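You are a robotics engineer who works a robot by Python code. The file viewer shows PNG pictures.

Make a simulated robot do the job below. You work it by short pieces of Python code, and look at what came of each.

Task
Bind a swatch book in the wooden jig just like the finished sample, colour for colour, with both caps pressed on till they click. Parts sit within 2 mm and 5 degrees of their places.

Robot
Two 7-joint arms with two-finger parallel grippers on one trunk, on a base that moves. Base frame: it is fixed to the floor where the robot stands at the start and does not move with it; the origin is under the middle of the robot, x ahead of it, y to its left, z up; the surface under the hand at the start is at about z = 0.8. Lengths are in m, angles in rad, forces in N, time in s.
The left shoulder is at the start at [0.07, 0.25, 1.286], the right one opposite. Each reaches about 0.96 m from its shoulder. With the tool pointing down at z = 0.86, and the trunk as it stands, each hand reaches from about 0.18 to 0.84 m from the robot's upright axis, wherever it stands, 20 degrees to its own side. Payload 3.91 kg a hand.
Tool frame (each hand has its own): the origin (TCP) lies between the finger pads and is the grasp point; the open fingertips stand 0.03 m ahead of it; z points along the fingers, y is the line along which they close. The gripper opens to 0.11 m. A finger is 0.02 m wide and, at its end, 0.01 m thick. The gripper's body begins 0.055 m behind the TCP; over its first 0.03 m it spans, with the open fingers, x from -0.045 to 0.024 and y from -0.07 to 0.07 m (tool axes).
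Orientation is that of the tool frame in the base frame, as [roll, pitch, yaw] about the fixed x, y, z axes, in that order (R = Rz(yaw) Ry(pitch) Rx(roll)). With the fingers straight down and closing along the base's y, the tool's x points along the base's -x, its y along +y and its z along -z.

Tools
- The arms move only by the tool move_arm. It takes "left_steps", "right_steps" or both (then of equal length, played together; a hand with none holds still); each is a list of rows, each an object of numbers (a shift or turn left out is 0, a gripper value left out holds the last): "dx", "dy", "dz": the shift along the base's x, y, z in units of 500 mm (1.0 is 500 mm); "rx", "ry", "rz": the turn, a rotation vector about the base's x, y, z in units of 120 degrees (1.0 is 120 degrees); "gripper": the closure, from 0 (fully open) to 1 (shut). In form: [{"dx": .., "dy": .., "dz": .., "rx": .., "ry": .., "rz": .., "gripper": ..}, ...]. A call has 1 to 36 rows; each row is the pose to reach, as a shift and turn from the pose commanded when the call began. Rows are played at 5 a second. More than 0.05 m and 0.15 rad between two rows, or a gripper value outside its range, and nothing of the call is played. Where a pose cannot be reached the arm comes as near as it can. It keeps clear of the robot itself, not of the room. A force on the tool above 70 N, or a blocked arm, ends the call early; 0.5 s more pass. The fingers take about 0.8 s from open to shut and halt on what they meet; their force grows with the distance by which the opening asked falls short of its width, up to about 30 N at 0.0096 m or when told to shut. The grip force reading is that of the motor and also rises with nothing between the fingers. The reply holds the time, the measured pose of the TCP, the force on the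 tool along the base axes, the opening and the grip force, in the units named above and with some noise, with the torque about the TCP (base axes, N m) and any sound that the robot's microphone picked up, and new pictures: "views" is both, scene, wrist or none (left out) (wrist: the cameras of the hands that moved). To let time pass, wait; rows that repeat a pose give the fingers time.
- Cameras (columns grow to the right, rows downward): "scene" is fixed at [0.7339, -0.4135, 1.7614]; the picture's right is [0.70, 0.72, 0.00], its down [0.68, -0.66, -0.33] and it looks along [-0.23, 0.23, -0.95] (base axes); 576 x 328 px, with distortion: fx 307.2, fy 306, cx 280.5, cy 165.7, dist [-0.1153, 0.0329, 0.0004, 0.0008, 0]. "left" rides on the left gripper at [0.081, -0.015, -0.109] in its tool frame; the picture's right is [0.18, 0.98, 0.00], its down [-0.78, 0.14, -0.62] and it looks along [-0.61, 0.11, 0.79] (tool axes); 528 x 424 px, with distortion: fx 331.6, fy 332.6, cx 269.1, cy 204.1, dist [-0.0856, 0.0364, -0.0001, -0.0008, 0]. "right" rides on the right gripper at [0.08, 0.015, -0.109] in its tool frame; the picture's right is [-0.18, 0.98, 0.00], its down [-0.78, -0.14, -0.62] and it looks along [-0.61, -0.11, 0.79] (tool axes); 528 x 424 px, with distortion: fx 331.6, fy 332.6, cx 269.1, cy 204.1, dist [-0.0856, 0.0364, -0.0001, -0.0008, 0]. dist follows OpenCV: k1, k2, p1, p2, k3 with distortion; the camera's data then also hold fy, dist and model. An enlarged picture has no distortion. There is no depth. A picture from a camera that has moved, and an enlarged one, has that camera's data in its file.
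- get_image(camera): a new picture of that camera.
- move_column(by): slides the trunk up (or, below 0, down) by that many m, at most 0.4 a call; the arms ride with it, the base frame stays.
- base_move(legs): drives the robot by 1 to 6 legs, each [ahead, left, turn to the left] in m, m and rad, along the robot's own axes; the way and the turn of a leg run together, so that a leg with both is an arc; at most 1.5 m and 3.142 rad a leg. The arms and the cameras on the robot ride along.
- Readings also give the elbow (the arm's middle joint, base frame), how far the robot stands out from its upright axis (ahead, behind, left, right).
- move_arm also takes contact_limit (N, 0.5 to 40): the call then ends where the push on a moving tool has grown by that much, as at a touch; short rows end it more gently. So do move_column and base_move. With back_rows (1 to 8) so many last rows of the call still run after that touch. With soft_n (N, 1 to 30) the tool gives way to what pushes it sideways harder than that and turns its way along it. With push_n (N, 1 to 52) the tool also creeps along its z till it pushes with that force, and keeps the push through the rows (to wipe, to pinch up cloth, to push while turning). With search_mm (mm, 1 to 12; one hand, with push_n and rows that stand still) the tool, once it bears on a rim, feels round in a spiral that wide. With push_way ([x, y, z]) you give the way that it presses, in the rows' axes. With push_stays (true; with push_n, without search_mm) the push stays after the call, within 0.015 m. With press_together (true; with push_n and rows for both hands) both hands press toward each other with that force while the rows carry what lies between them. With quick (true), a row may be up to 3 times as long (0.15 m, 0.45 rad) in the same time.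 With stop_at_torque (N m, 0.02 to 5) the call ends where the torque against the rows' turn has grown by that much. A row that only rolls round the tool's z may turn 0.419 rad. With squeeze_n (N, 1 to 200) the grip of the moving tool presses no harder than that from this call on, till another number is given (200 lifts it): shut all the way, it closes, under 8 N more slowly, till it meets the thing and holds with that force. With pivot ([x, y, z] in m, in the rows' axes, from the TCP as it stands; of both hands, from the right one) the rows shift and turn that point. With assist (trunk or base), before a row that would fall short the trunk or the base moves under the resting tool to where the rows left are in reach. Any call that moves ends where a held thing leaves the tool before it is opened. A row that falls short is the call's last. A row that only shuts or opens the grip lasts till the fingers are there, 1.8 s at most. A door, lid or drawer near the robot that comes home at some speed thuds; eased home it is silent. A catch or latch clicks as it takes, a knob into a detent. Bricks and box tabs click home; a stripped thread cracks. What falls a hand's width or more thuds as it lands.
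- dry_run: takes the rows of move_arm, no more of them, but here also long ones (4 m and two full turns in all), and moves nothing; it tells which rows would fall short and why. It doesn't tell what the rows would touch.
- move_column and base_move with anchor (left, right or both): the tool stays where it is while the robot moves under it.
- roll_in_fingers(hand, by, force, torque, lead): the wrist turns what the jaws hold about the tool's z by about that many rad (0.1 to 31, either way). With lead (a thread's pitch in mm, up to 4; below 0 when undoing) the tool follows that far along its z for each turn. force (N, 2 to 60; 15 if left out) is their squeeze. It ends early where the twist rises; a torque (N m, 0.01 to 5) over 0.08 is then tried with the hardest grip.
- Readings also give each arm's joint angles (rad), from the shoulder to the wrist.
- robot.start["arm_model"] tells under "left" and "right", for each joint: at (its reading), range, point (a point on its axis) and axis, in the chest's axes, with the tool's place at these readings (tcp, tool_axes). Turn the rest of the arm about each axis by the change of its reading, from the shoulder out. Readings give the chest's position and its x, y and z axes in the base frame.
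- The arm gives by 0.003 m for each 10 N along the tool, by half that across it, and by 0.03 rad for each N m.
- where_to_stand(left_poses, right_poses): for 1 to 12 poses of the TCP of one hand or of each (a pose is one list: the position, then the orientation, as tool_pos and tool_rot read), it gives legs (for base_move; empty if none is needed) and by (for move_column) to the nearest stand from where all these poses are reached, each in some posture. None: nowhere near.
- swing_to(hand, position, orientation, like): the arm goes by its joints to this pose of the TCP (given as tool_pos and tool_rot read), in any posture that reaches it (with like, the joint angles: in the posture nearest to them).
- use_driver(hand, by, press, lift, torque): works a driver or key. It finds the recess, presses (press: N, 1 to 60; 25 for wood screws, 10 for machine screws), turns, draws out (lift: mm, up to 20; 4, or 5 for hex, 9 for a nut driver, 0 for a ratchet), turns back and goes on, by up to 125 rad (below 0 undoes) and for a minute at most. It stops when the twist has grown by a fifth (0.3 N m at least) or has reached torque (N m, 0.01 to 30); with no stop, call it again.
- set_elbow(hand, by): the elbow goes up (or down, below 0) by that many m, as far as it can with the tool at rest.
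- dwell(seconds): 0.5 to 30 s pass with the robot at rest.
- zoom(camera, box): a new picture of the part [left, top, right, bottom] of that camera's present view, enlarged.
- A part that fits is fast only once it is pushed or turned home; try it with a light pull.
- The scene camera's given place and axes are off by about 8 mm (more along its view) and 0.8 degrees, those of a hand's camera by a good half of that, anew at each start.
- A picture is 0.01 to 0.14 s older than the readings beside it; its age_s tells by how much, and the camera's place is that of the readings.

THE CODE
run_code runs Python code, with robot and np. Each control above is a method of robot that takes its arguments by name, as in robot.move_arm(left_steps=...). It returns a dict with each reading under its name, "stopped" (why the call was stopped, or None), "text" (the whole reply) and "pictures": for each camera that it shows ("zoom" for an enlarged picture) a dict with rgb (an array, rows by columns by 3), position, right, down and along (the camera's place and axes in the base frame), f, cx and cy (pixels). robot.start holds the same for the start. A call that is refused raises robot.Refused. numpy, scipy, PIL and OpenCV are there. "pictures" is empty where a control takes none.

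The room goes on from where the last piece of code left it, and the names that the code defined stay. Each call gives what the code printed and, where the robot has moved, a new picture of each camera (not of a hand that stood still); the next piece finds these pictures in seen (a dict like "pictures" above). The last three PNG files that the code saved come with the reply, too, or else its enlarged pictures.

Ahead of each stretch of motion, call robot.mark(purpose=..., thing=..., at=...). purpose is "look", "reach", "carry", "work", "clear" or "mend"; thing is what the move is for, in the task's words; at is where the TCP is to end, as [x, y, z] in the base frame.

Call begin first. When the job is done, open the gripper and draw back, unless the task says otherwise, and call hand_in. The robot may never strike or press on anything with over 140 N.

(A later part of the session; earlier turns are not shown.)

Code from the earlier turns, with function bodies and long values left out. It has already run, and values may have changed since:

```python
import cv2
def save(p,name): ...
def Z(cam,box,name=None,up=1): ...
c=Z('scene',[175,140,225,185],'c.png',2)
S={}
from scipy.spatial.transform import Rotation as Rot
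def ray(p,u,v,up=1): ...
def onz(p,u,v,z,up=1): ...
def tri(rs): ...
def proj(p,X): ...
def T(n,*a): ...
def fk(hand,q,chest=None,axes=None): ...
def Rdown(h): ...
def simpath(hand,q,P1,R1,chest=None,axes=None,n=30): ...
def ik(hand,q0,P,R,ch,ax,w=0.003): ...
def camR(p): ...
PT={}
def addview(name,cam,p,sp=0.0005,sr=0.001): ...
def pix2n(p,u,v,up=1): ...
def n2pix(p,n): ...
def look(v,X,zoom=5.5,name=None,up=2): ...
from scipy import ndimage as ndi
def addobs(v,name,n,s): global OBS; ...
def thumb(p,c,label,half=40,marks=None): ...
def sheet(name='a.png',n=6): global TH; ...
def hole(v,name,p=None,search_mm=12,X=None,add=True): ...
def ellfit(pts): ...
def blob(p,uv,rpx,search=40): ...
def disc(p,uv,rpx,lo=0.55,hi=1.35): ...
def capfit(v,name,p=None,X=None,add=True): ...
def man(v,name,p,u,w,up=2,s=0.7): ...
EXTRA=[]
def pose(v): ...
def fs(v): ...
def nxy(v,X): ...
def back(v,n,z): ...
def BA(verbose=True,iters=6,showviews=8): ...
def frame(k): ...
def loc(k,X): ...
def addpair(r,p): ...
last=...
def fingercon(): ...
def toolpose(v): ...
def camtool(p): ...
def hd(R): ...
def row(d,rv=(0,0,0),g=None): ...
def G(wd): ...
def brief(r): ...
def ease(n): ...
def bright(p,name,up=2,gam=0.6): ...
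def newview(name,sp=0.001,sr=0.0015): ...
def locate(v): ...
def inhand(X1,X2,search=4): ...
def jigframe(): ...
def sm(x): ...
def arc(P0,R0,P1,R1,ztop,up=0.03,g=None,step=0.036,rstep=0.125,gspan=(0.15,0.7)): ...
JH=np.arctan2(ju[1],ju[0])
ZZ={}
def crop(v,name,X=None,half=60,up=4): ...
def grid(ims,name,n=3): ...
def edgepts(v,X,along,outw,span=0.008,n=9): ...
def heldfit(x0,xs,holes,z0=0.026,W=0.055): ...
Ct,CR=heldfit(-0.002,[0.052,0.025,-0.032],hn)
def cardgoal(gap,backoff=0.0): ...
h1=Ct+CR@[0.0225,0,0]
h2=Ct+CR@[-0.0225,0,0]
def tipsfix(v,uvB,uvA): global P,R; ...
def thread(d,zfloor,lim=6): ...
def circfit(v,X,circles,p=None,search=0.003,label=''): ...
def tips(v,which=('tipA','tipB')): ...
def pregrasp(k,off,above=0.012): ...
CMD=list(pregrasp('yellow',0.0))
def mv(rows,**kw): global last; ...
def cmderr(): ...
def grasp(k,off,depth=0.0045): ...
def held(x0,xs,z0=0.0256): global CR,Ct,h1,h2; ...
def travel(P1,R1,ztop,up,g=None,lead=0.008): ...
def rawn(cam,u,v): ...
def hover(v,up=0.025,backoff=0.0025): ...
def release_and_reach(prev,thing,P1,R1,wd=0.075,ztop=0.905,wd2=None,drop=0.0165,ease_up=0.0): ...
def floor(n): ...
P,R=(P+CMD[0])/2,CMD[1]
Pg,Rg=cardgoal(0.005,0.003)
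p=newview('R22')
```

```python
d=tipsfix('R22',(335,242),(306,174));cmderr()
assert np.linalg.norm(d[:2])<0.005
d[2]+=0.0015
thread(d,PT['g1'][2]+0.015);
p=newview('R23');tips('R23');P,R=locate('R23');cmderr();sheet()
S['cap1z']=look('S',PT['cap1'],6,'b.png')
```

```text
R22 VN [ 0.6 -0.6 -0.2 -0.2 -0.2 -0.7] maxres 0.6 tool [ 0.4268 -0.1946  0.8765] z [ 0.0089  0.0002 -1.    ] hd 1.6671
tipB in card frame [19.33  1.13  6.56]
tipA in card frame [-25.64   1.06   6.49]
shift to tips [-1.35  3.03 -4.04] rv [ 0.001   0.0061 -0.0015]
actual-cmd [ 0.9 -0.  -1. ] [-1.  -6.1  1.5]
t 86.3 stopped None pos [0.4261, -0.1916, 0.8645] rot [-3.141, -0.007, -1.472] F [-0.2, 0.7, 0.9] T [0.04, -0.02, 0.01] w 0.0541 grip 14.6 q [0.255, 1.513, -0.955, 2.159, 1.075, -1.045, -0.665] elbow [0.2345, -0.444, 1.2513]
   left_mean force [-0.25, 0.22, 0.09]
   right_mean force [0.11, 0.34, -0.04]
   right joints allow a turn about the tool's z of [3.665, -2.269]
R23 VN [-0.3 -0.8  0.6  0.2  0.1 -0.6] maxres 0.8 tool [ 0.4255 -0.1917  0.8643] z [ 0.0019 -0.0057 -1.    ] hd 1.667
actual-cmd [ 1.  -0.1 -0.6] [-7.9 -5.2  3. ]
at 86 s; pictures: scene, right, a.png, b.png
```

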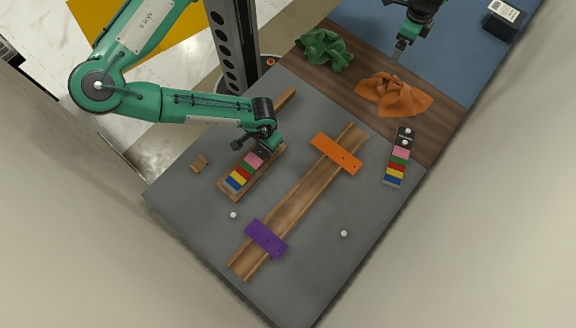

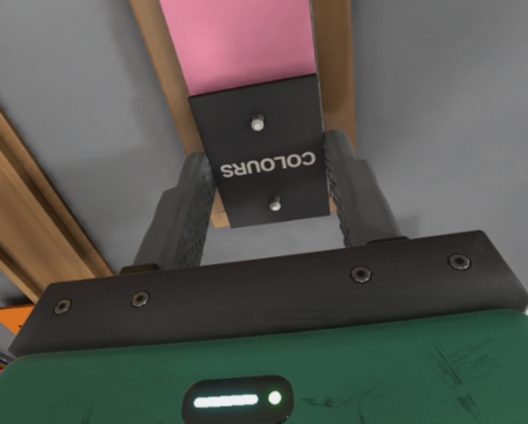

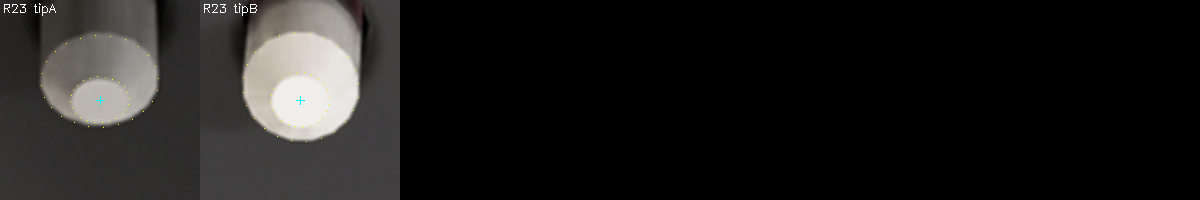

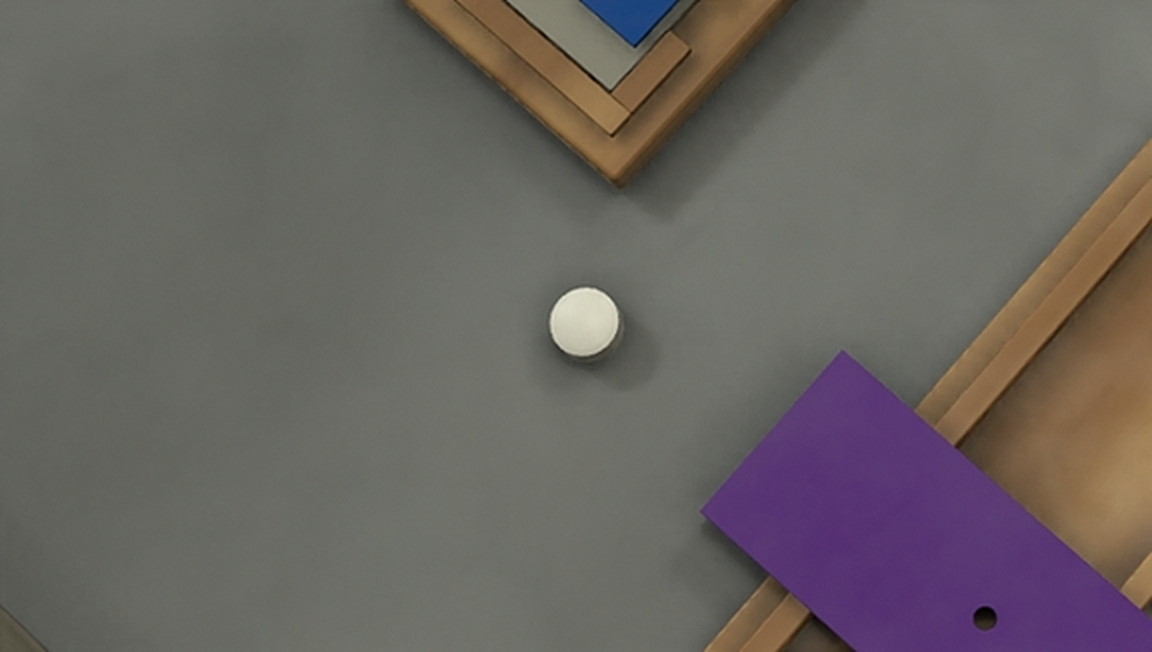

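```python
robot.mark(purpose='clear',thing='black cover',at=[float(x) for x in [CMD[0][0],CMD[0][1],0.884]])
mv([row([0,0,0],g=G(0.068))])
p=newview('R24');tips('R24');P,R=locate('R24')
J,ju,jw=jigframe();zcov=PT['g1'][2]+0.019
def corner(v,name,X,du,dw):
    """corner of a level plate whose edges run from it along du and dw"""
    Ls=[]
    for a_,b_ in ((du,dw),(dw,du)):
        N=edgepts(v,X+a_*0.007,a_,-b_,0.004,9);vx,vy,x0,y0=cv2.fitLine((N*1000).astype(np.float32),cv2.DIST_L1,0,0.01,0.01).ravel();Ls.append(np.cross([x0,y0,1],[x0+vx,y0+vy,1]))
    q=np.cross(*Ls);return q[:2]/q[2]/1000
for nme,a_,b_,z_ in [('k1',-0.0375,-0.0275,zcov),('k2',-0.0375,0.0275,zcov),('k3',0.0375,-0.0275,zcov),('k4',0.0375,0.0275,zcov)]:
    X=J+ju*a_+jw*b_;X[2]=z_;PT[nme]=X
grid([crop('R24',k) for k in ['k1','k2','k3','k4']],'b.png',2)
P1=PT['cap1']+[0,0,0.03+0.012]
robot.mark(purpose='reach',thing='first cap',at=[float(x) for x in P1-[0,0,0.02]])
travel(P1,Rdown(JH),0.9,0.02,g=(G(0.068),G(0.04)))
p=newview('R25');print(capfit('R25','cap1'));sheet('a.png')
grid([crop('S',k,half=20,up=12) for k in ['k1','k2','k3','k4']]+[crop('R25','cap1',half=124,up=2),crop('R25','g3')],'c.png',3)
```

```text
t 86.9 stopped None pos [0.4265, -0.1909, 0.8645] rot [3.141, -0.005, -1.473] F [-0.8, 0.5, -0.1] T [0.04, 0.0, -0.01] w 0.0682 grip 0.0 q [0.255, 1.511, -0.953, 2.155, 1.079, -1.047, -0.667] elbow [0.2345, -0.444, 1.2513]
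   left_mean force [-0.11, 0.2, -0.08]
   right_mean force [0.11, 0.16, 0.04]
   right joints allow a turn about the tool's z of [3.665, -2.269]
R24 VN [-0.9 -1.   0.1 -0.   0.3 -0.6] maxres 1.0 tool [ 0.4263 -0.1916  0.8641] z [ 0.0004 -0.0044 -1.    ] hd 1.6672
16 every row is in reach
t 90.2 stopped None pos [0.5132, -0.4085, 0.8506] rot [3.142, -0.006, -1.474] F [0.4, 0.3, 0.3] T [-0.03, 0.03, 0.0] w 0.0403 grip 0.1 q [0.248, 1.597, -0.953, 1.578, 1.587, -0.862, -1.436] elbow [0.2282, -0.4497, 1.2854]
   right joints allow a turn about the tool's z of [4.363, -1.571]
(array([-0.0527, -0.0691]), np.float64(0.022882323692371004), 15.377649573197473)
at 90 s; pictures: scene, right, b.png, a.png, c.png
```

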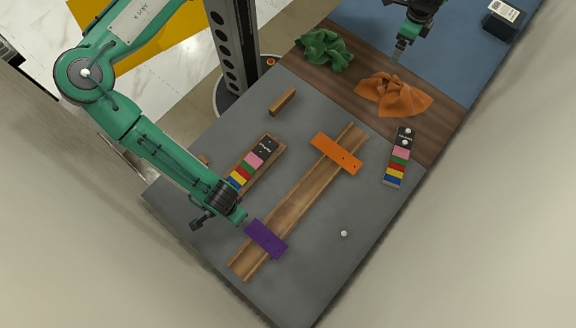

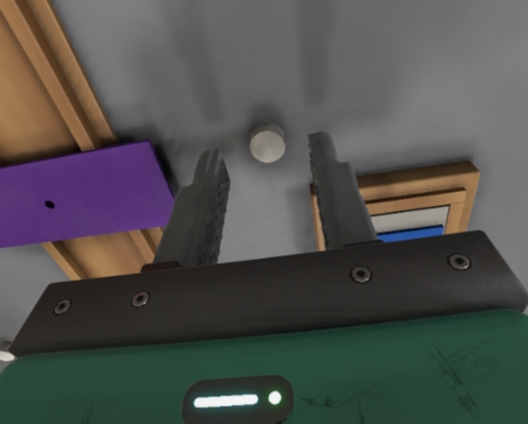

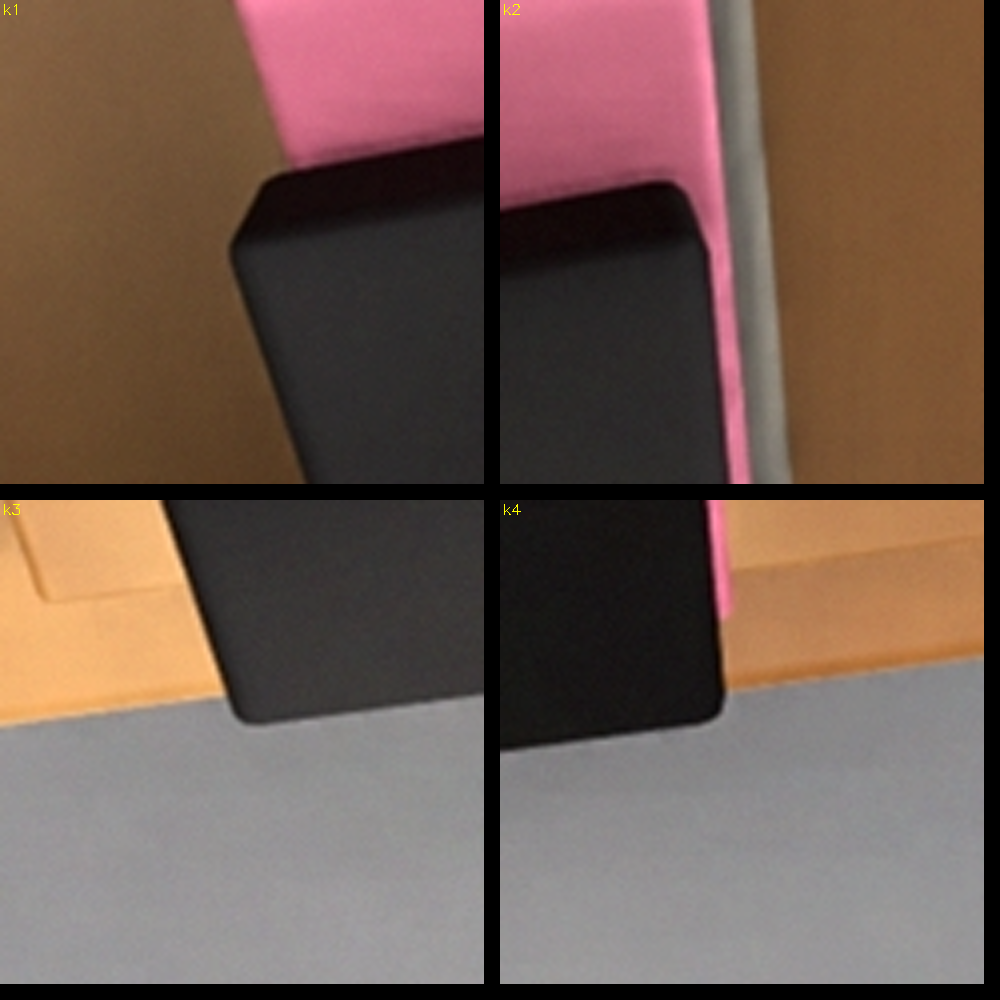

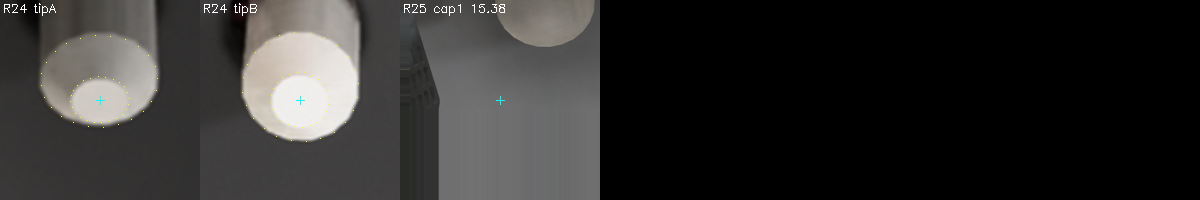

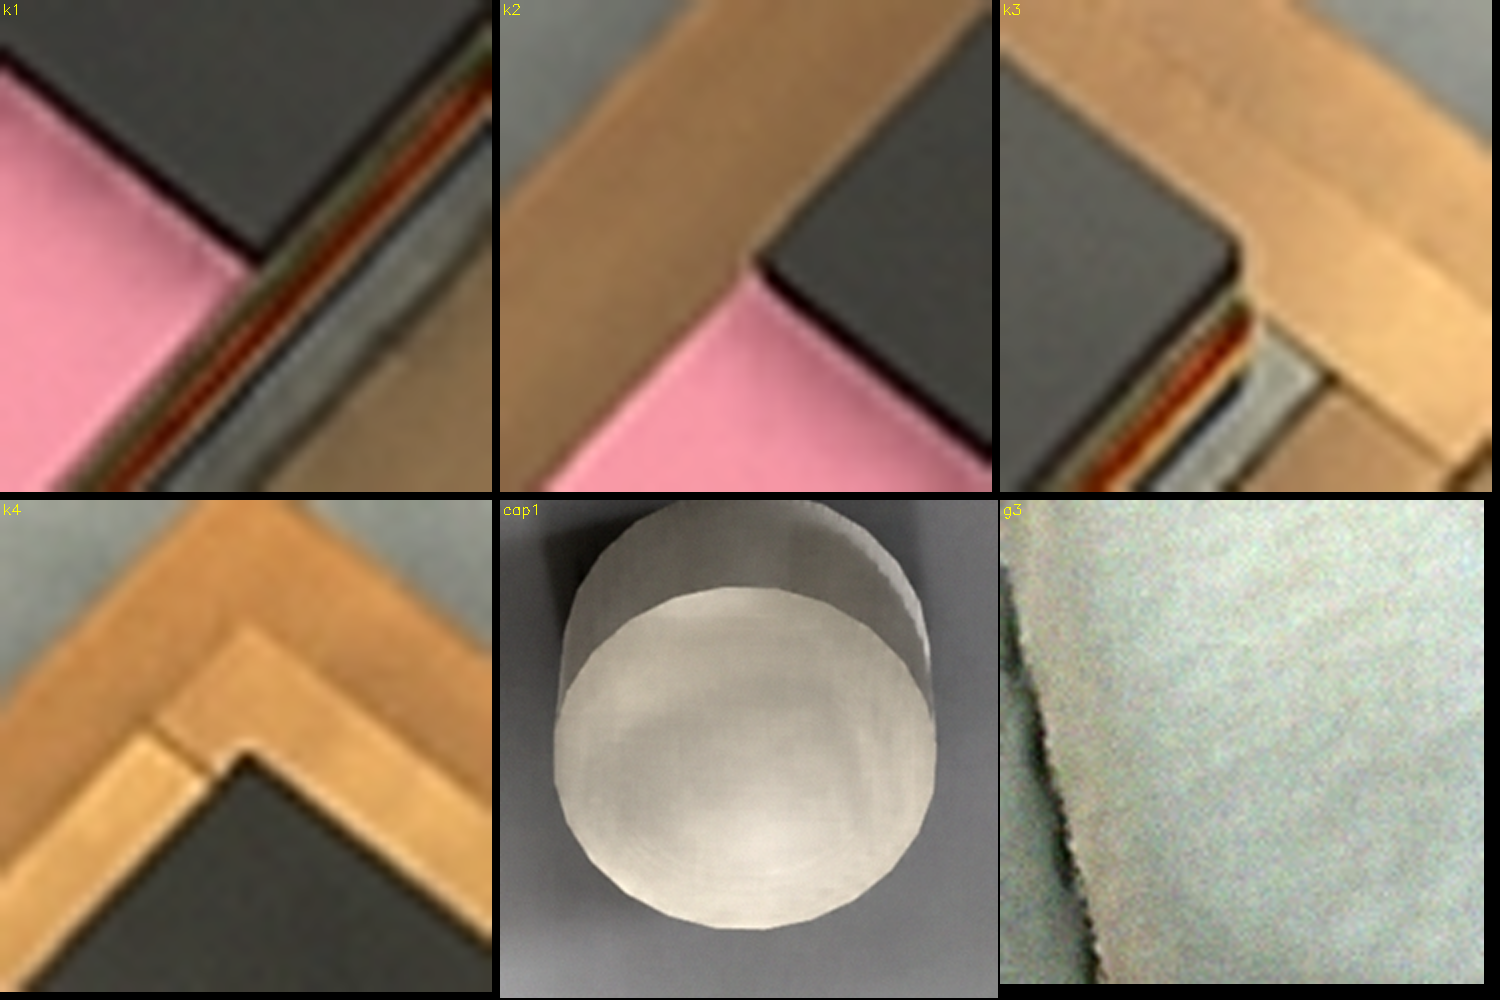

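```python
for k,uv in dict(k1=(229,247),k2=(208,240),k3=(240,226),k4=(225,218)).items():
    X=back('R24',pix2n(ZZ['R24',k],*uv,4),zcov);print(k,((X-PT[k])*1000).round(2));PT[k]=X
def ringscore(v,p,X,r_,arcs=None):
    im=cv2.GaussianBlur(np.asarray(p['rgb']).astype(np.float32),(0,0),0.9);a=np.linspace(0,2*np.pi,120,endpoint=False) if arcs is None else arcs
    def smp(rr):
        uv=n2pix(p,nxy(v,X+np.c_[rr*np.cos(a),rr*np.sin(a),0*a]));return np.stack([ndi.map_coordinates(im[...,k],[uv[:,1],uv[:,0]],order=1,mode='nearest') for k in range(3)],1)
    return np.sqrt(np.linalg.norm(smp(r_+.0001)-smp(r_-.0001),axis=1)).mean()
pc=look('R25',PT['cap1'])
n,f=circfit('R25',PT['cap1'],[(0.009,0)],p=pc,label='cap');addobs('R25','cap1',n,0.5/f);hole('R25','purple1',search_mm=4)
BA(['cap'],iters=3,showviews=1);P,R=toolpose('R25');cmderr()
rs=np.arange(0.0085,0.0095,0.00002);RC=rs[np.argmax([ringscore('R25',pc,PT['cap1'],r_) for r_ in rs])]
hs=np.arange(0.007,0.018,0.0001);HC=hs[np.argmax([ringscore('R25',pc,PT['cap1']-[0,0,h],RC,np.linspace(-2.6,-0.7,50)) for h in hs])];print(RC,HC)
sheet()
```

```text
k1 [0.25 0.07 0.  ]
k2 [ 0.65 -0.1   0.  ]
k3 [ 0.   -0.47  0.  ]
k4 [ 0.44 -0.73  0.  ]
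chi2 69.0 nobs 140
scene [-0.0024  0.0067  0.0133  0.0028 -0.003  -0.0003  0.0015 -0.0003] [0.0022 0.0026 0.0043 0.0026 0.0022 0.0013 0.0043 0.001 ]
left [ 0.0009 -0.0015 -0.0014  0.0033 -0.0012 -0.0056  0.0005 -0.0001] [0.0014 0.0018 0.0019 0.0036 0.0027 0.0021 0.0042 0.0025]
right [ 0.0013 -0.0002 -0.0011 -0.0065 -0.0023  0.0002 -0.0007 -0.0002] [0.0003 0.0006 0.0008 0.0015 0.001  0.0011 0.0018 0.0013]
R25 [-0.2 -0.7  0.3 -0.2  0.1 -0.5] (0.1, 'purple1')
cap1 [ 0.512  -0.4083  0.8101] [0.0003 0.0003 0.0009]
cap2 [ 0.7875 -0.2058  0.8101] [0.0005 0.0004 0.0009]
pitch 0.044959297639537786
actual-cmd [ 0.1  0.5 -0.3] [-7.  -1.   2.4]
0.008979999999999981 0.010600000000000009
at 90 s; pictures: a.png
```

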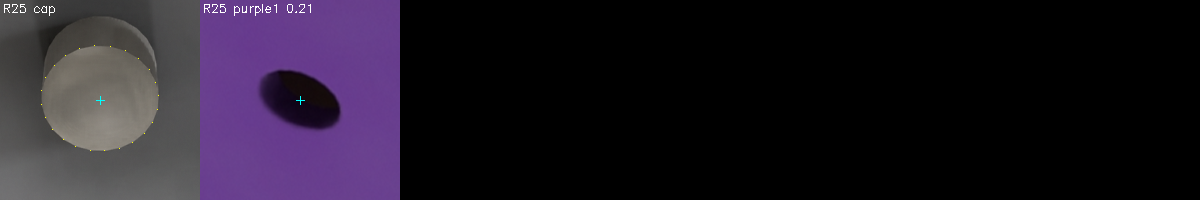

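```python
def capgrasp(k):
    d=PT[k]+[0,0,0.03-0.007]-(P+CMD[0])/2;print(d);assert np.linalg.norm(d[:2])<0.005
    mv([row(d*[min(1,1.5*s),min(1,1.5*s),s]) for s in ease(4)]+[row(d),row(d,g=1)],squeeze_n=30)
def capheld(z0=0.023):
    global Cc
    p=look('T',[0,0,z0]);n,f=circfit('T',[0,0,z0],[(RC,0)],p=p,label='cap')
    zs=np.arange(z0-0.005,z0+0.005,0.0001);z=zs[np.argmax([ringscore('T',p,back('T',n,z),RC) for z in zs])];print('cap by size',back('T',n,z)*1000,'by height',back('T',n,z0)*1000);return n,z
capgrasp('cap1')
p=newview('R26');hole('R26','purple1',search_mm=4);P,R=locate('R26');cmderr()
z0=P[2]-PT['cap1'][2];nc,zs_=capheld(z0);Cc=back('T',nc,(z0+zs_)/2);sheet('b.png')
assert 0.014<last['right_width']<0.019 and abs(z0-zs_)<0.002
def capgoal(post,gap):
    Rg=Rdown(JH);return PT[post]+[0,0,HC+gap]-Rg@Cc,Rg
robot.mark(purpose='carry',thing='first cap',at=[float(x) for x in capgoal('tipA',0)[0]])
travel(*capgoal('tipA',0.004),0.905,0.04)
p=newview('R27');tips('R27',['tipB']);sheet('c.png')
grid([crop('R27',k) for k in ['k1','k2','k3','k4']]+[crop('R27','tipA',PT['tipA']-[0,0,0.007])],'a.png',3)
```

```text
[-0.     -0.0001 -0.0188]
t 91.8 stopped None pos [0.5117, -0.4091, 0.8322] rot [-3.141, -0.007, -1.474] F [0.9, 0.1, -0.1] T [0.03, -0.02, 0.0] w 0.0171 grip 30.2 q [0.239, 1.56, -0.958, 1.546, 1.569, -0.848, -1.442] elbow [0.2323, -0.446, 1.2694]
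   left_mean force [0.26, -0.01, -0.11]
   right_mean force [0.15, 0.54, -0.09]
   right joints allow a turn about the tool's z of [4.363, -1.571]
R26 VN [-0.2  0.5  0.2  0.2 -0.   0.2] maxres 0.5 tool [ 0.512  -0.4076  0.8316] z [ 0.0007 -0.0059 -1.    ] hd 1.6677
actual-cmd [-0.   1.  -1.7] [-5.9 -0.7  2.2]
cap by size [ 0.3445  0.085  21.7379] by height [ 0.5284  0.1212 21.4379]
17 every row is in reach
t 95.3 stopped None pos [0.4233, -0.1672, 0.8798] rot [-3.141, -0.007, -1.474] F [0.8, -0.3, 0.7] T [0.0, -0.04, -0.01] w 0.0171 grip 30.0 q [0.234, 1.478, -0.88, 2.211, 1.068, -1.134, -0.618] elbow [0.2406, -0.4413, 1.2398]
   right joints allow a turn about the tool's z of [3.665, -2.269]
at 95 s; pictures: scene, right, b.png, c.png, a.png
```

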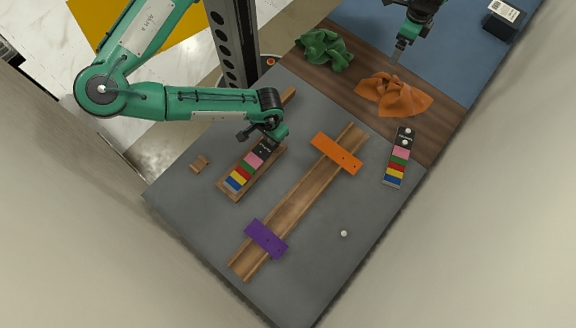

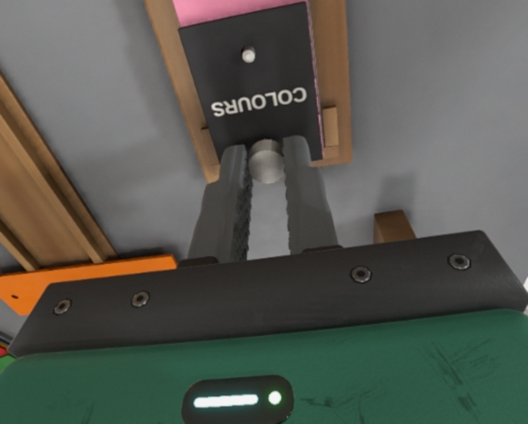

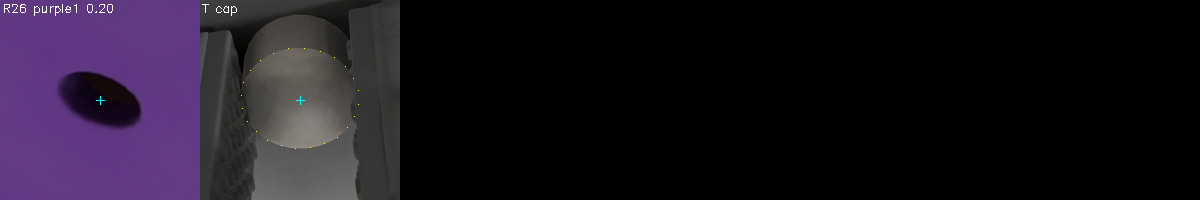

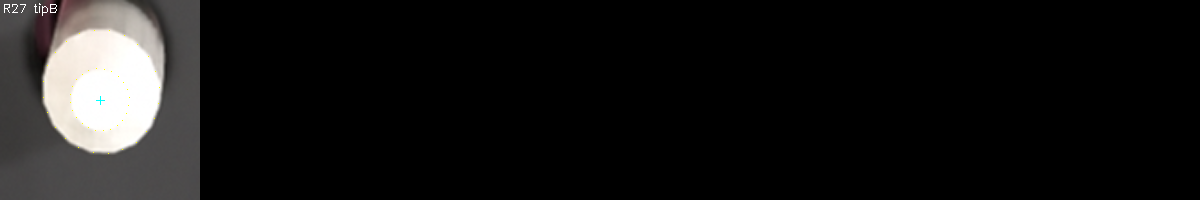

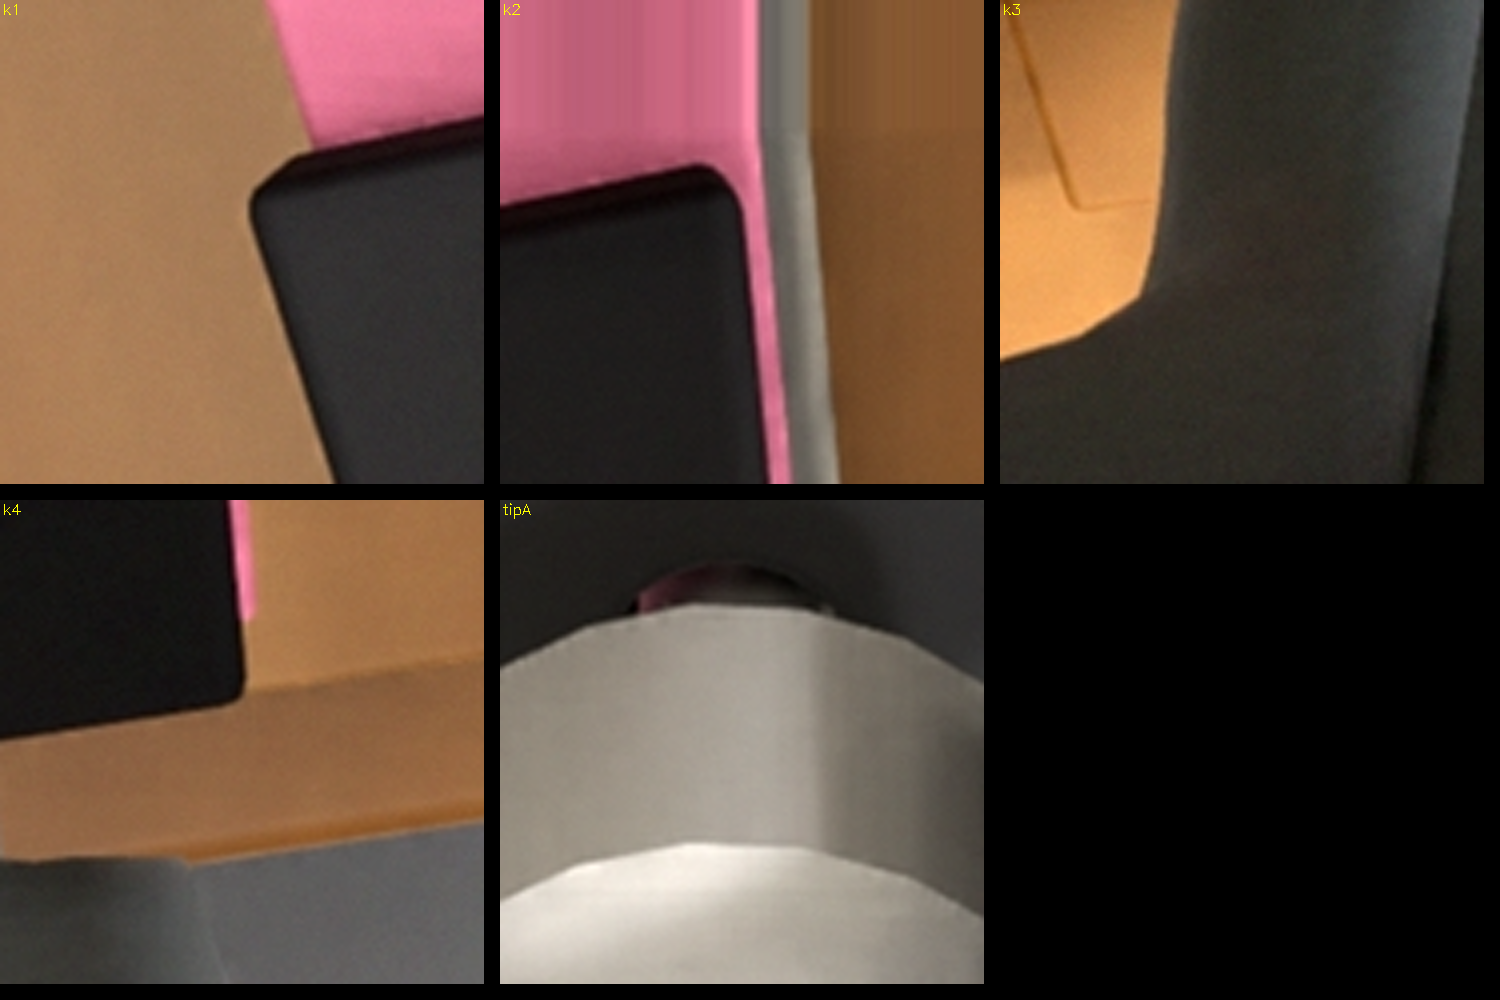

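```python
for k,uv in dict(k1=(246,197),k2=(239,190),k4=(247,202)).items():addobs('R27',k,pix2n(ZZ['R27',k],*uv,4),1.5/ZZ['R27',k]['f'])
P,R=locate('R27');cmderr();capheld(Cc[2]);TH=[]
d=PT['tipA']-(P+R@(Cc+[0,0,HC]));print('cap mouth to tip',d*1000)
assert np.linalg.norm(d[:2])<0.003
zs=[d[2]*0.3,d[2]*0.7,d[2]-0.001,d[2]-0.0025,d[2]-0.004,d[2]-0.0055,d[2]-0.007]
Phover=P.copy();CM0=CMD[0].copy()
mv([row([d[0],d[1],z]) for z in zs],contact_limit=6);print(last['text'])
p=newview('R28');tips('R28',['tipB']);TH=[]
grid([crop('R28',k) for k in ['k1','k2','k4']],'a.png',3)
```

```text
R27 VN [ 0.   0.7  0.7  0.2 -0.1 -0.8] maxres 0.7 tool [ 0.4239 -0.1669  0.8795] z [-0.0002 -0.005  -1.    ] hd 1.6685
actual-cmd [ 0.3  1.4 -0.8] [-5.   0.2  2.9]
cap by size [ 0.2702  0.0908 21.8879] by height [ 0.4541  0.127  21.5879]
cap mouth to tip [-0.2905 -1.2452 -3.215 ]
t 97.5 stopped stopped in row 7 (right hand): the force on the tool changed by as much as was asked; the commanded pose now lies on the row's line, as far along as the tool got pos [0.4247, -0.1674, 0.8715] rot [3.14, -0.007, -1.474] F [-1.0, 0.1, 1.4] T [-0.02, 0.02, -0.01] w 0.0171 grip 30.5 q [0.227, 1.464, -0.887, 2.194, 1.056, -1.127, -0.623] elbow [0.2407, -0.4412, 1.2348]
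   right joints allow a turn about the tool's z of [3.665, -2.269]
   stopped in row 7 (right hand) the force on the tool changed by as much as was asked; the commanded pose now lies on the row's line, as far along as the tool got
time: 97.5
left_tool_pos: [0.5372, 0.2585, 1.0609]
left_tool_rot: [3.14, -0.001, -2.898]
left_contact_force: [-1.4, -0.4, -0.1]
left_ft_torque: [0.03, -0.02, -0.02]
left_width: 0.1101
left_finger_force: 0.2
left_joint angles: [1.45, 0.236, -1.508, 1.628, -1.686, 1.611, -1.756]
left_elbow: [0.3624, 0.59, 1.2412]
right_tool_pos: [0.4247, -0.1674, 0.8715]
right_tool_rot: [3.14, -0.007, -1.474]
right_contact_force: [-1.0, 0.1, 1.4]
right_ft_torque: [-0.02, 0.02, -0.01]
right_width: 0.0171
right_finger_force: 30.5
right_joint angles: [0.227, 1.464, -0.887, 2.194, 1.056, -1.127, -0.623]
right_elbow: [0.2407, -0.4412, 1.2348]
right joints allow a turn about the tool's z of: [3.665, -2.269]
trunk travel left (down, up): [-0.722, 0.218]
robot x, y, heading: [-0.0078, 0.1619, 0.244]
stands out: [0.598, 0.29, 0.385, 0.724]
chest position: [-0.0022, 0.1628, 1.2864]
chest axes: [[0.9709, 0.2396, -0.003], [-0.2396, 0.9709, 0.0017], [0.0033, -0.0009, 1.0]]
stopped in row 7 (right hand): the force on the tool changed by as much as was asked; the commanded pose now lies on the row's line, as far along as the tool got
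at 98 s; pictures: scene, right, a.png
```

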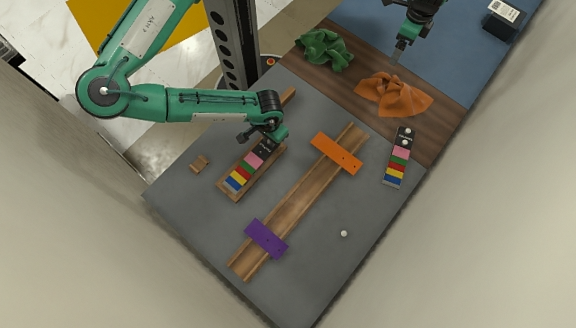

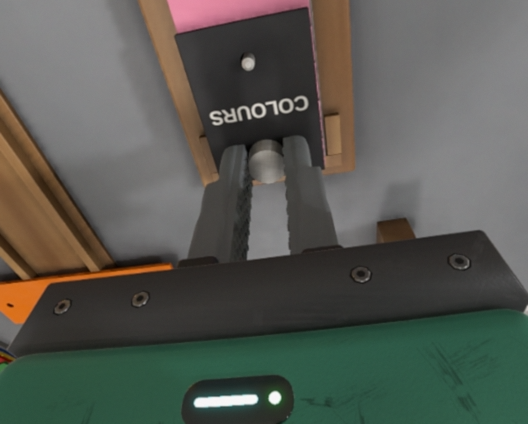

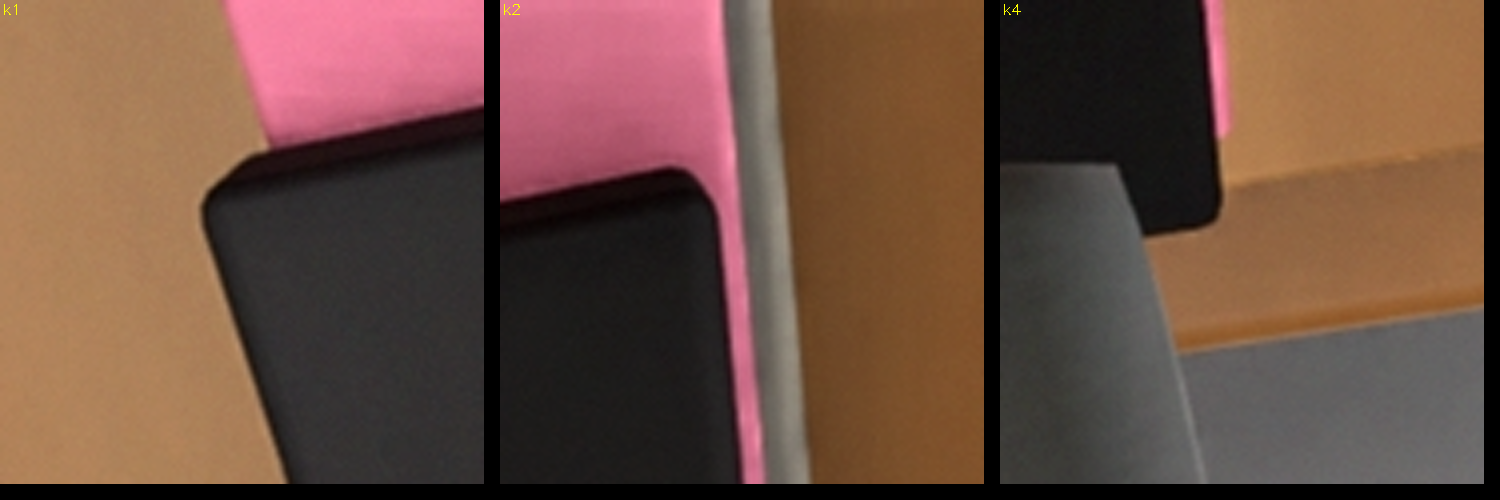

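```python
for k,uv in dict(k1=(198,200),k2=(216,196),k4=(223,225)).items():addobs('R28',k,pix2n(ZZ['R28',k],*uv,4),1.5/ZZ['R28',k]['f'])
P,R=locate('R28');print('cap mouth to tip',(PT['tipA']-(P+R@(Cc+[0,0,HC])))*1000)
robot.mark(purpose='work',thing='first cap',at=[float(x) for x in P-[0,0,0.002]])
mv([row([0,0,0])]*8,push_n=25);print(last['text'].split('chest axes')[1])
p=newview('R29');tips('R29',['tipB']);capheld(Cc[2]);sheet('b.png')
grid([crop('R29',k) for k in ['k1','k2','k4']],'a.png',3)
```

```text
R28 VN [-0.5  0.8 -0.5  0.  -0.1  0.3] maxres 0.8 tool [ 0.424  -0.168   0.8714] z [-0.0015 -0.0052 -1.    ] hd 1.6688
cap mouth to tip [-0.409  -0.1699  4.8318]
t 99.3 stopped None pos [0.4234, -0.1677, 0.8698] rot [3.14, -0.011, -1.474] F [-4.1, -3.0, 24.4] T [-0.13, 0.11, 0.0] w 0.0171 grip 30.0 q [0.227, 1.459, -0.887, 2.187, 1.052, -1.129, -0.627] elbow [0.2412, -0.441, 1.2329]
   left_mean force [0.13, -0.15, -0.24]
   right_mean force [-3.23, -3.21, 21.23]
   right joints allow a turn about the tool's z of [3.665, -2.269]
   heard snap
: [[0.9709, 0.2396, -0.0014], [-0.2396, 0.9709, 0.0004], [0.0014, -0.0001, 1.0]]
heard: snap
cap by size [ 0.3134  0.0908 21.7879] by height [ 0.436   0.115  21.5879]
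at 99 s; pictures: scene, b.png, a.png
```

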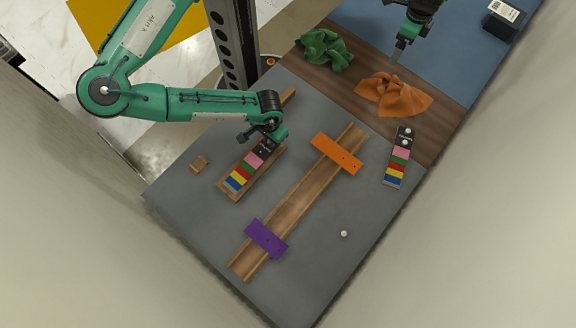

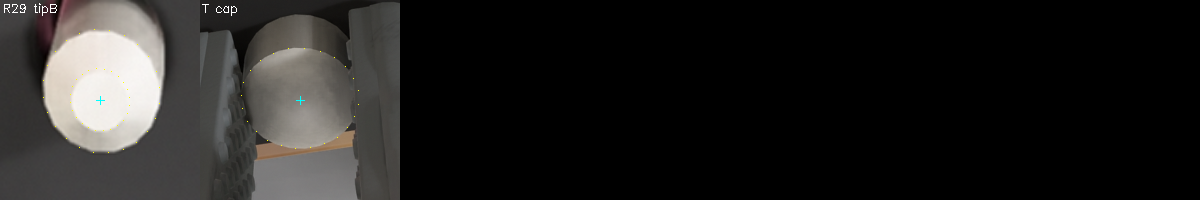

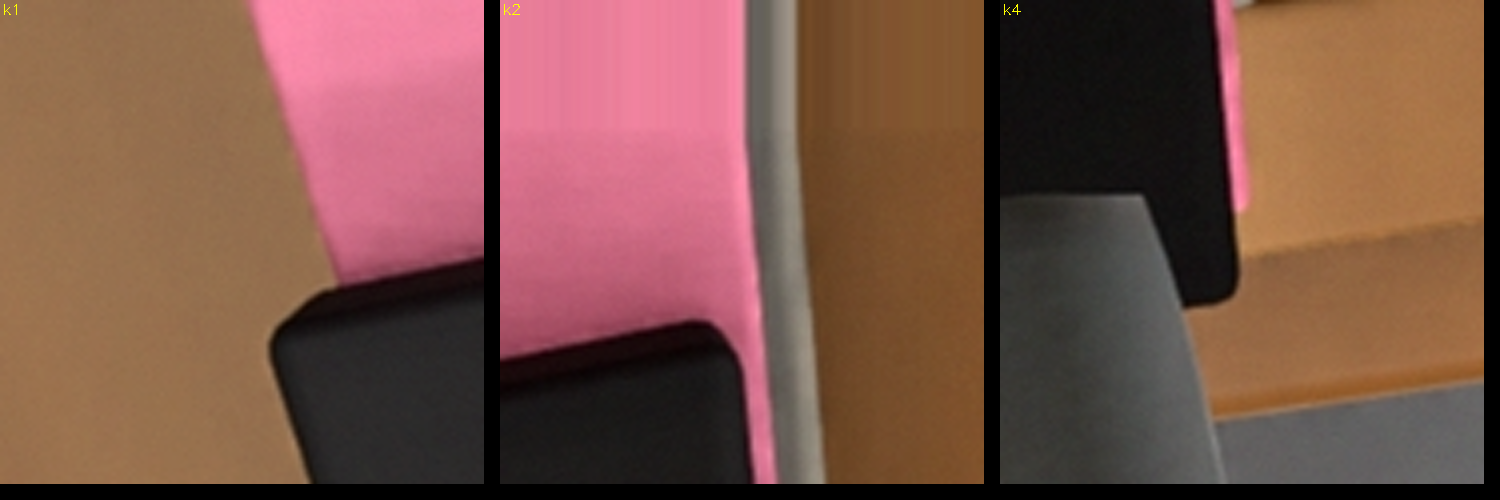

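```python
for k,uv in dict(k1=(266,336),k2=(238,347),k4=(242,299)).items():addobs('R29',k,pix2n(ZZ['R29',k],*uv,4),1.5/ZZ['R29',k]['f'])
P,R=locate('R29');print('cap mouth to tip',(PT['tipA']-(P+R@(Cc+[0,0,HC])))*1000)
last=robot.dwell(seconds=0.5);brief(last)
```

```text
R29 VN [-0.1 -1.6  0.2 -0.4  0.  -0.5] maxres 1.6 tool [ 0.4236 -0.1682  0.8702] z [ 0.0015 -0.0093 -1.    ] hd 1.6696
cap mouth to tip [-0.0414  0.1721  6.1056]
t 99.8 stopped None pos [0.4234, -0.1677, 0.8698] rot [3.14, -0.011, -1.474] F [-4.7, -3.0, 23.7] T [-0.06, 0.13, -0.02] w 0.0171 grip 30.2 q [0.227, 1.459, -0.887, 2.187, 1.052, -1.129, -0.627] elbow [0.2412, -0.441, 1.2329]
   left_mean force [-0.19, 0.2, -0.3]
   right_mean force [-3.83, -3.44, 24.47]
at 100 s; pictures: scene
```

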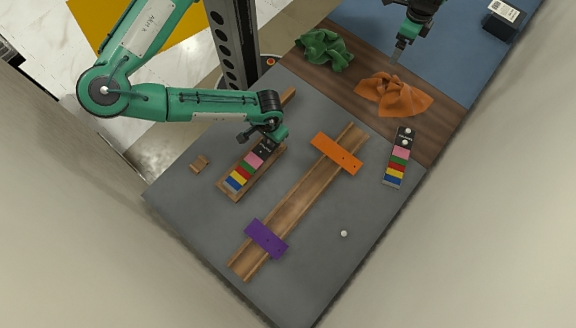

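```python
mv([row([0,0,z]) for z in (0.001,0.002,0.002,0.002)]);
```

```text
t 100.7 stopped None pos [0.4235, -0.1677, 0.8698] rot [3.138, -0.009, -1.472] F [-5.4, -3.1, 18.7] T [-0.04, 0.16, 0.01] w 0.0171 grip 30.1 q [0.229, 1.457, -0.887, 2.185, 1.058, -1.133, -0.63] elbow [0.2403, -0.4389, 1.2315]
   left_mean force [0.06, 0.07, 0.16]
   right_mean force [-6.7, -2.85, 19.7]
   right joints allow a turn about the tool's z of [3.665, -2.269]
at 101 s; pictures: scene
```

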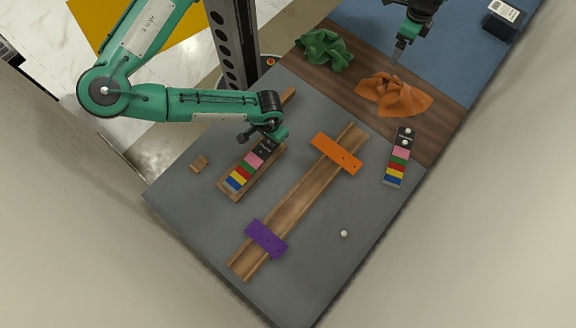

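```python
mv([row([0,0,z]) for z in (0.002,0.004,0.006,0.0073,0.0073,0.0073)])
p=newview('R30');capheld(Cc[2]);TH=[]
Z('right',[150,0,380,200],'a.png',2);
```

```text
t 102.0 stopped None pos [0.4235, -0.1678, 0.8701] rot [3.139, -0.006, -1.473] F [-2.6, -2.9, 0.7] T [-0.02, 0.05, 0.05] w 0.0171 grip 29.5 q [0.227, 1.461, -0.887, 2.192, 1.054, -1.131, -0.623] elbow [0.2415, -0.439, 1.2328]
   left_mean force [-0.01, 0.03, 0.48]
   right_mean force [-1.91, -2.01, 0.63]
   right joints allow a turn about the tool's z of [3.665, -2.269]
cap by size [ 0.3052  0.0807 21.7879] by height [ 0.4278  0.1048 21.5879]
at 102 s; pictures: scene, a.png
```

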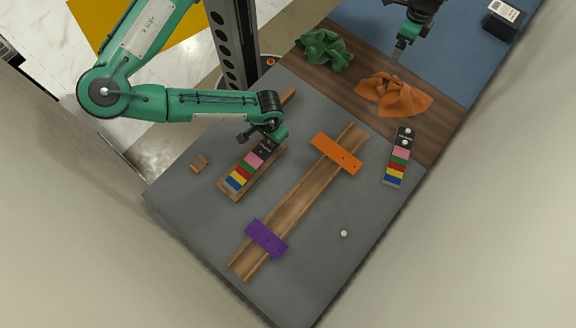

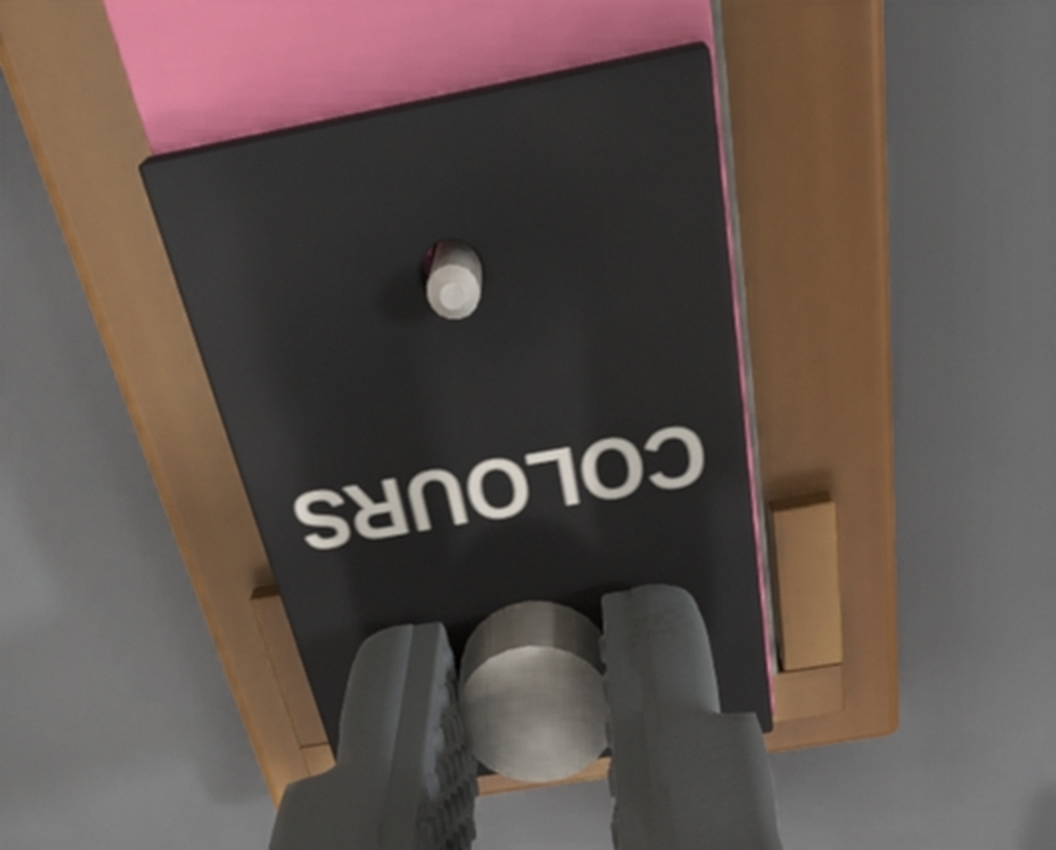

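```python
def shiftof(a,b,box):
    x0,y0,x1,y1=box;A=np.asarray(a['rgb']).astype(np.float32).mean(2);B=np.asarray(b['rgb']).astype(np.float32).mean(2)
    M=np.eye(2,3,dtype=np.float32);_,M=cv2.findTransformECC(A[y0:y1,x0:x1].copy(),B[y0:y1,x0:x1].copy(),M,cv2.MOTION_TRANSLATION);return M[:,2].round(2)
za=Z('right',[150,0,380,200])
mv([row([0,0,z]) for z in (0.001,0.0017,0.0017,0.0017)])
zb=Z('right',[150,0,380,200],'a.png',2)
for nme,bx in dict(text=(140,200,360,285),post=(200,110,255,170),jig=(405,300,470,385),cap=(235,290,300,395)).items():print(nme,shiftof(za,zb,bx))
print('px per mm of rise',za['f']/0.16*0.001*0.45)
```

```text
t 102.9 stopped None pos [0.4237, -0.1673, 0.871] rot [3.139, -0.004, -1.473] F [-0.7, -1.8, -1.8] T [-0.02, 0.06, 0.02] w 0.0171 grip 30.0 q [0.227, 1.466, -0.885, 2.194, 1.059, -1.127, -0.625] elbow [0.2395, -0.4404, 1.2325]
   left_mean force [0.16, 0.2, -0.36]
   right_mean force [-1.19, -0.76, -2.32]
   right joints allow a turn about the tool's z of [3.665, -2.269]
text [ 0.04 -0.18]
post [-0.09 -0.28]
jig [-0.36 -2.27]
cap [-0.04 -0.14]
px per mm of rise 1.91615625
at 103 s; pictures: scene, a.png
```

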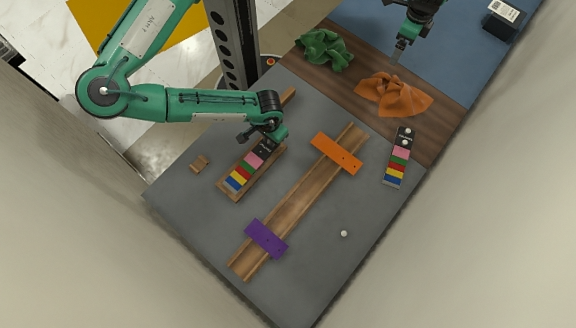

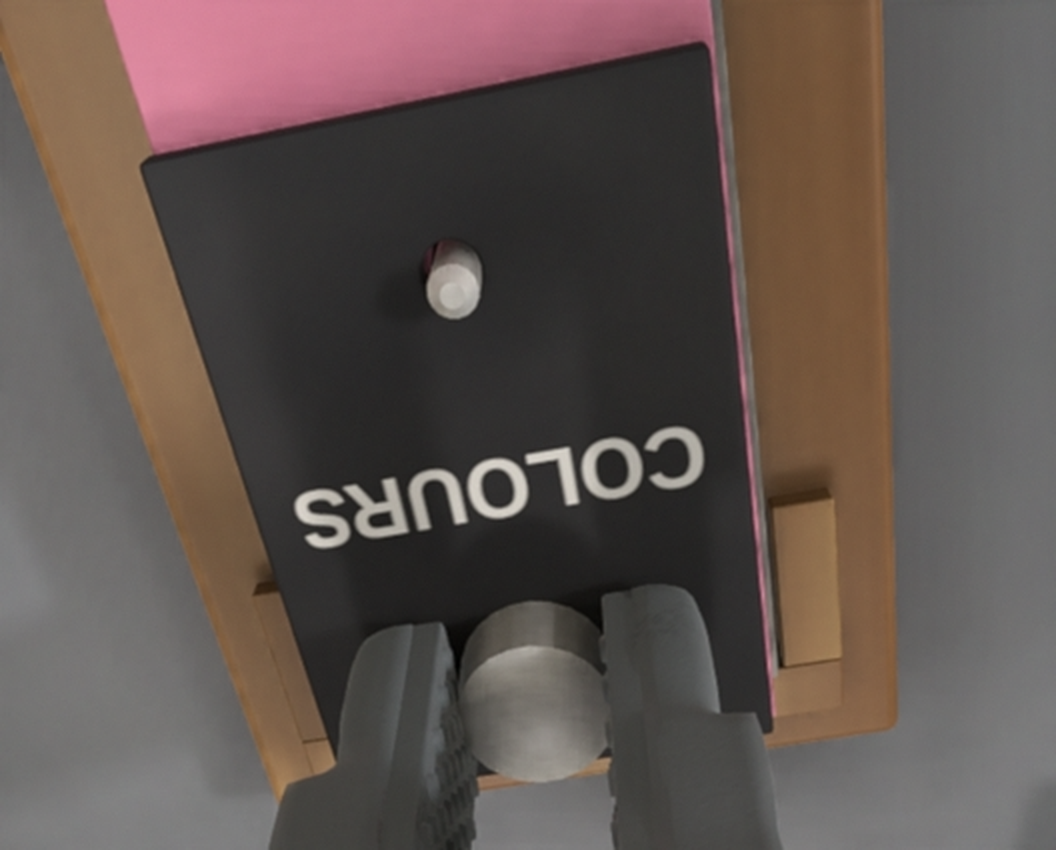

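```python
for uv in [(310,326),(370,246),(425,168)]:print('table front edge, mm beyond cap 2',((back('S',rawn('scene',*uv),0.7995)-PT['cap2'])@frame('blue')[1]*1000).round(0))
robot.mark(purpose='clear',thing='first cap',at=[float(CMD[0][0]),float(CMD[0][1]),0.89])
mv([row([0,0,-0.0012]),row([0,0,-0.0017]),row([0,0,-0.0017],g=G(0.04))])
p=newview('R31');tips('R31',['tipB'])
print(CMD[0],camtool(p)[0]);CMD[0][2]=(camtool(p)[0][2]+last['right_tool_pos'][2])/2
P1=PT['cap2']+[0,0,0.03+0.012]
robot.mark(purpose='reach',thing='second cap',at=[float(x) for x in P1-[0,0,0.019]])
travel(P1,Rdown(JH),0.905,0.022)
p=newview('R32');n,f=circfit('R32',PT['cap2'],[(RC,0)],label='cap',search=0.006);addobs('R32','cap2',n,0.5/f);P,R=locate('R32');cmderr()
n,f=circfit('S',PT['tipB'],[(0.00125,0),(0.0025,-0.00125)],label='tipB');print('post B moved by',(back('S',n,PT['tipB'][2])-PT['tipB'])*1000)
sheet('b.png');S['st6']=look('S',jigframe()[0]-[0,0,0.01],6,'a.png')
```

```text
table front edge, mm beyond cap 2 88.0
table front edge, mm beyond cap 2 85.0
table front edge, mm beyond cap 2 82.0
t 104.0 stopped None pos [0.4244, -0.1678, 0.8705] rot [3.139, -0.002, -1.473] F [-0.4, 0.8, -0.9] T [0.02, -0.06, -0.01] w 0.0399 grip 0.1 q [0.225, 1.466, -0.887, 2.192, 1.059, -1.122, -0.627] elbow [0.2395, -0.4404, 1.2325]
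   right joints allow a turn about the tool's z of [3.665, -2.269]
[ 0.4233 -0.1696  0.8794] [ 0.4238 -0.1686  0.8721]
19 every row is in reach
t 107.8 stopped None pos [0.788, -0.2052, 0.8508] rot [-3.139, -0.002, -1.473] F [-0.1, -0.2, 0.6] T [-0.01, -0.01, -0.01] w 0.0399 grip 0.0 q [0.894, 0.747, -0.822, 0.848, 1.051, -1.422, -1.473] elbow [0.4196, -0.2568, 1.1048]
   right joints allow a turn about the tool's z of [4.712, -1.571]
R32 VN [-0.8  0.1 -0.   0.   0.3  0.1] maxres 0.8 tool [ 0.7871 -0.2051  0.8511] z [ 0.002  -0.0007 -1.    ] hd 1.6689
actual-cmd [-0.4  0.8 -1.1] [-0.7 -2.   3.4]
post B moved by [0.9686 3.3773 0.    ]
at 108 s; pictures: scene, right, b.png, a.png
```

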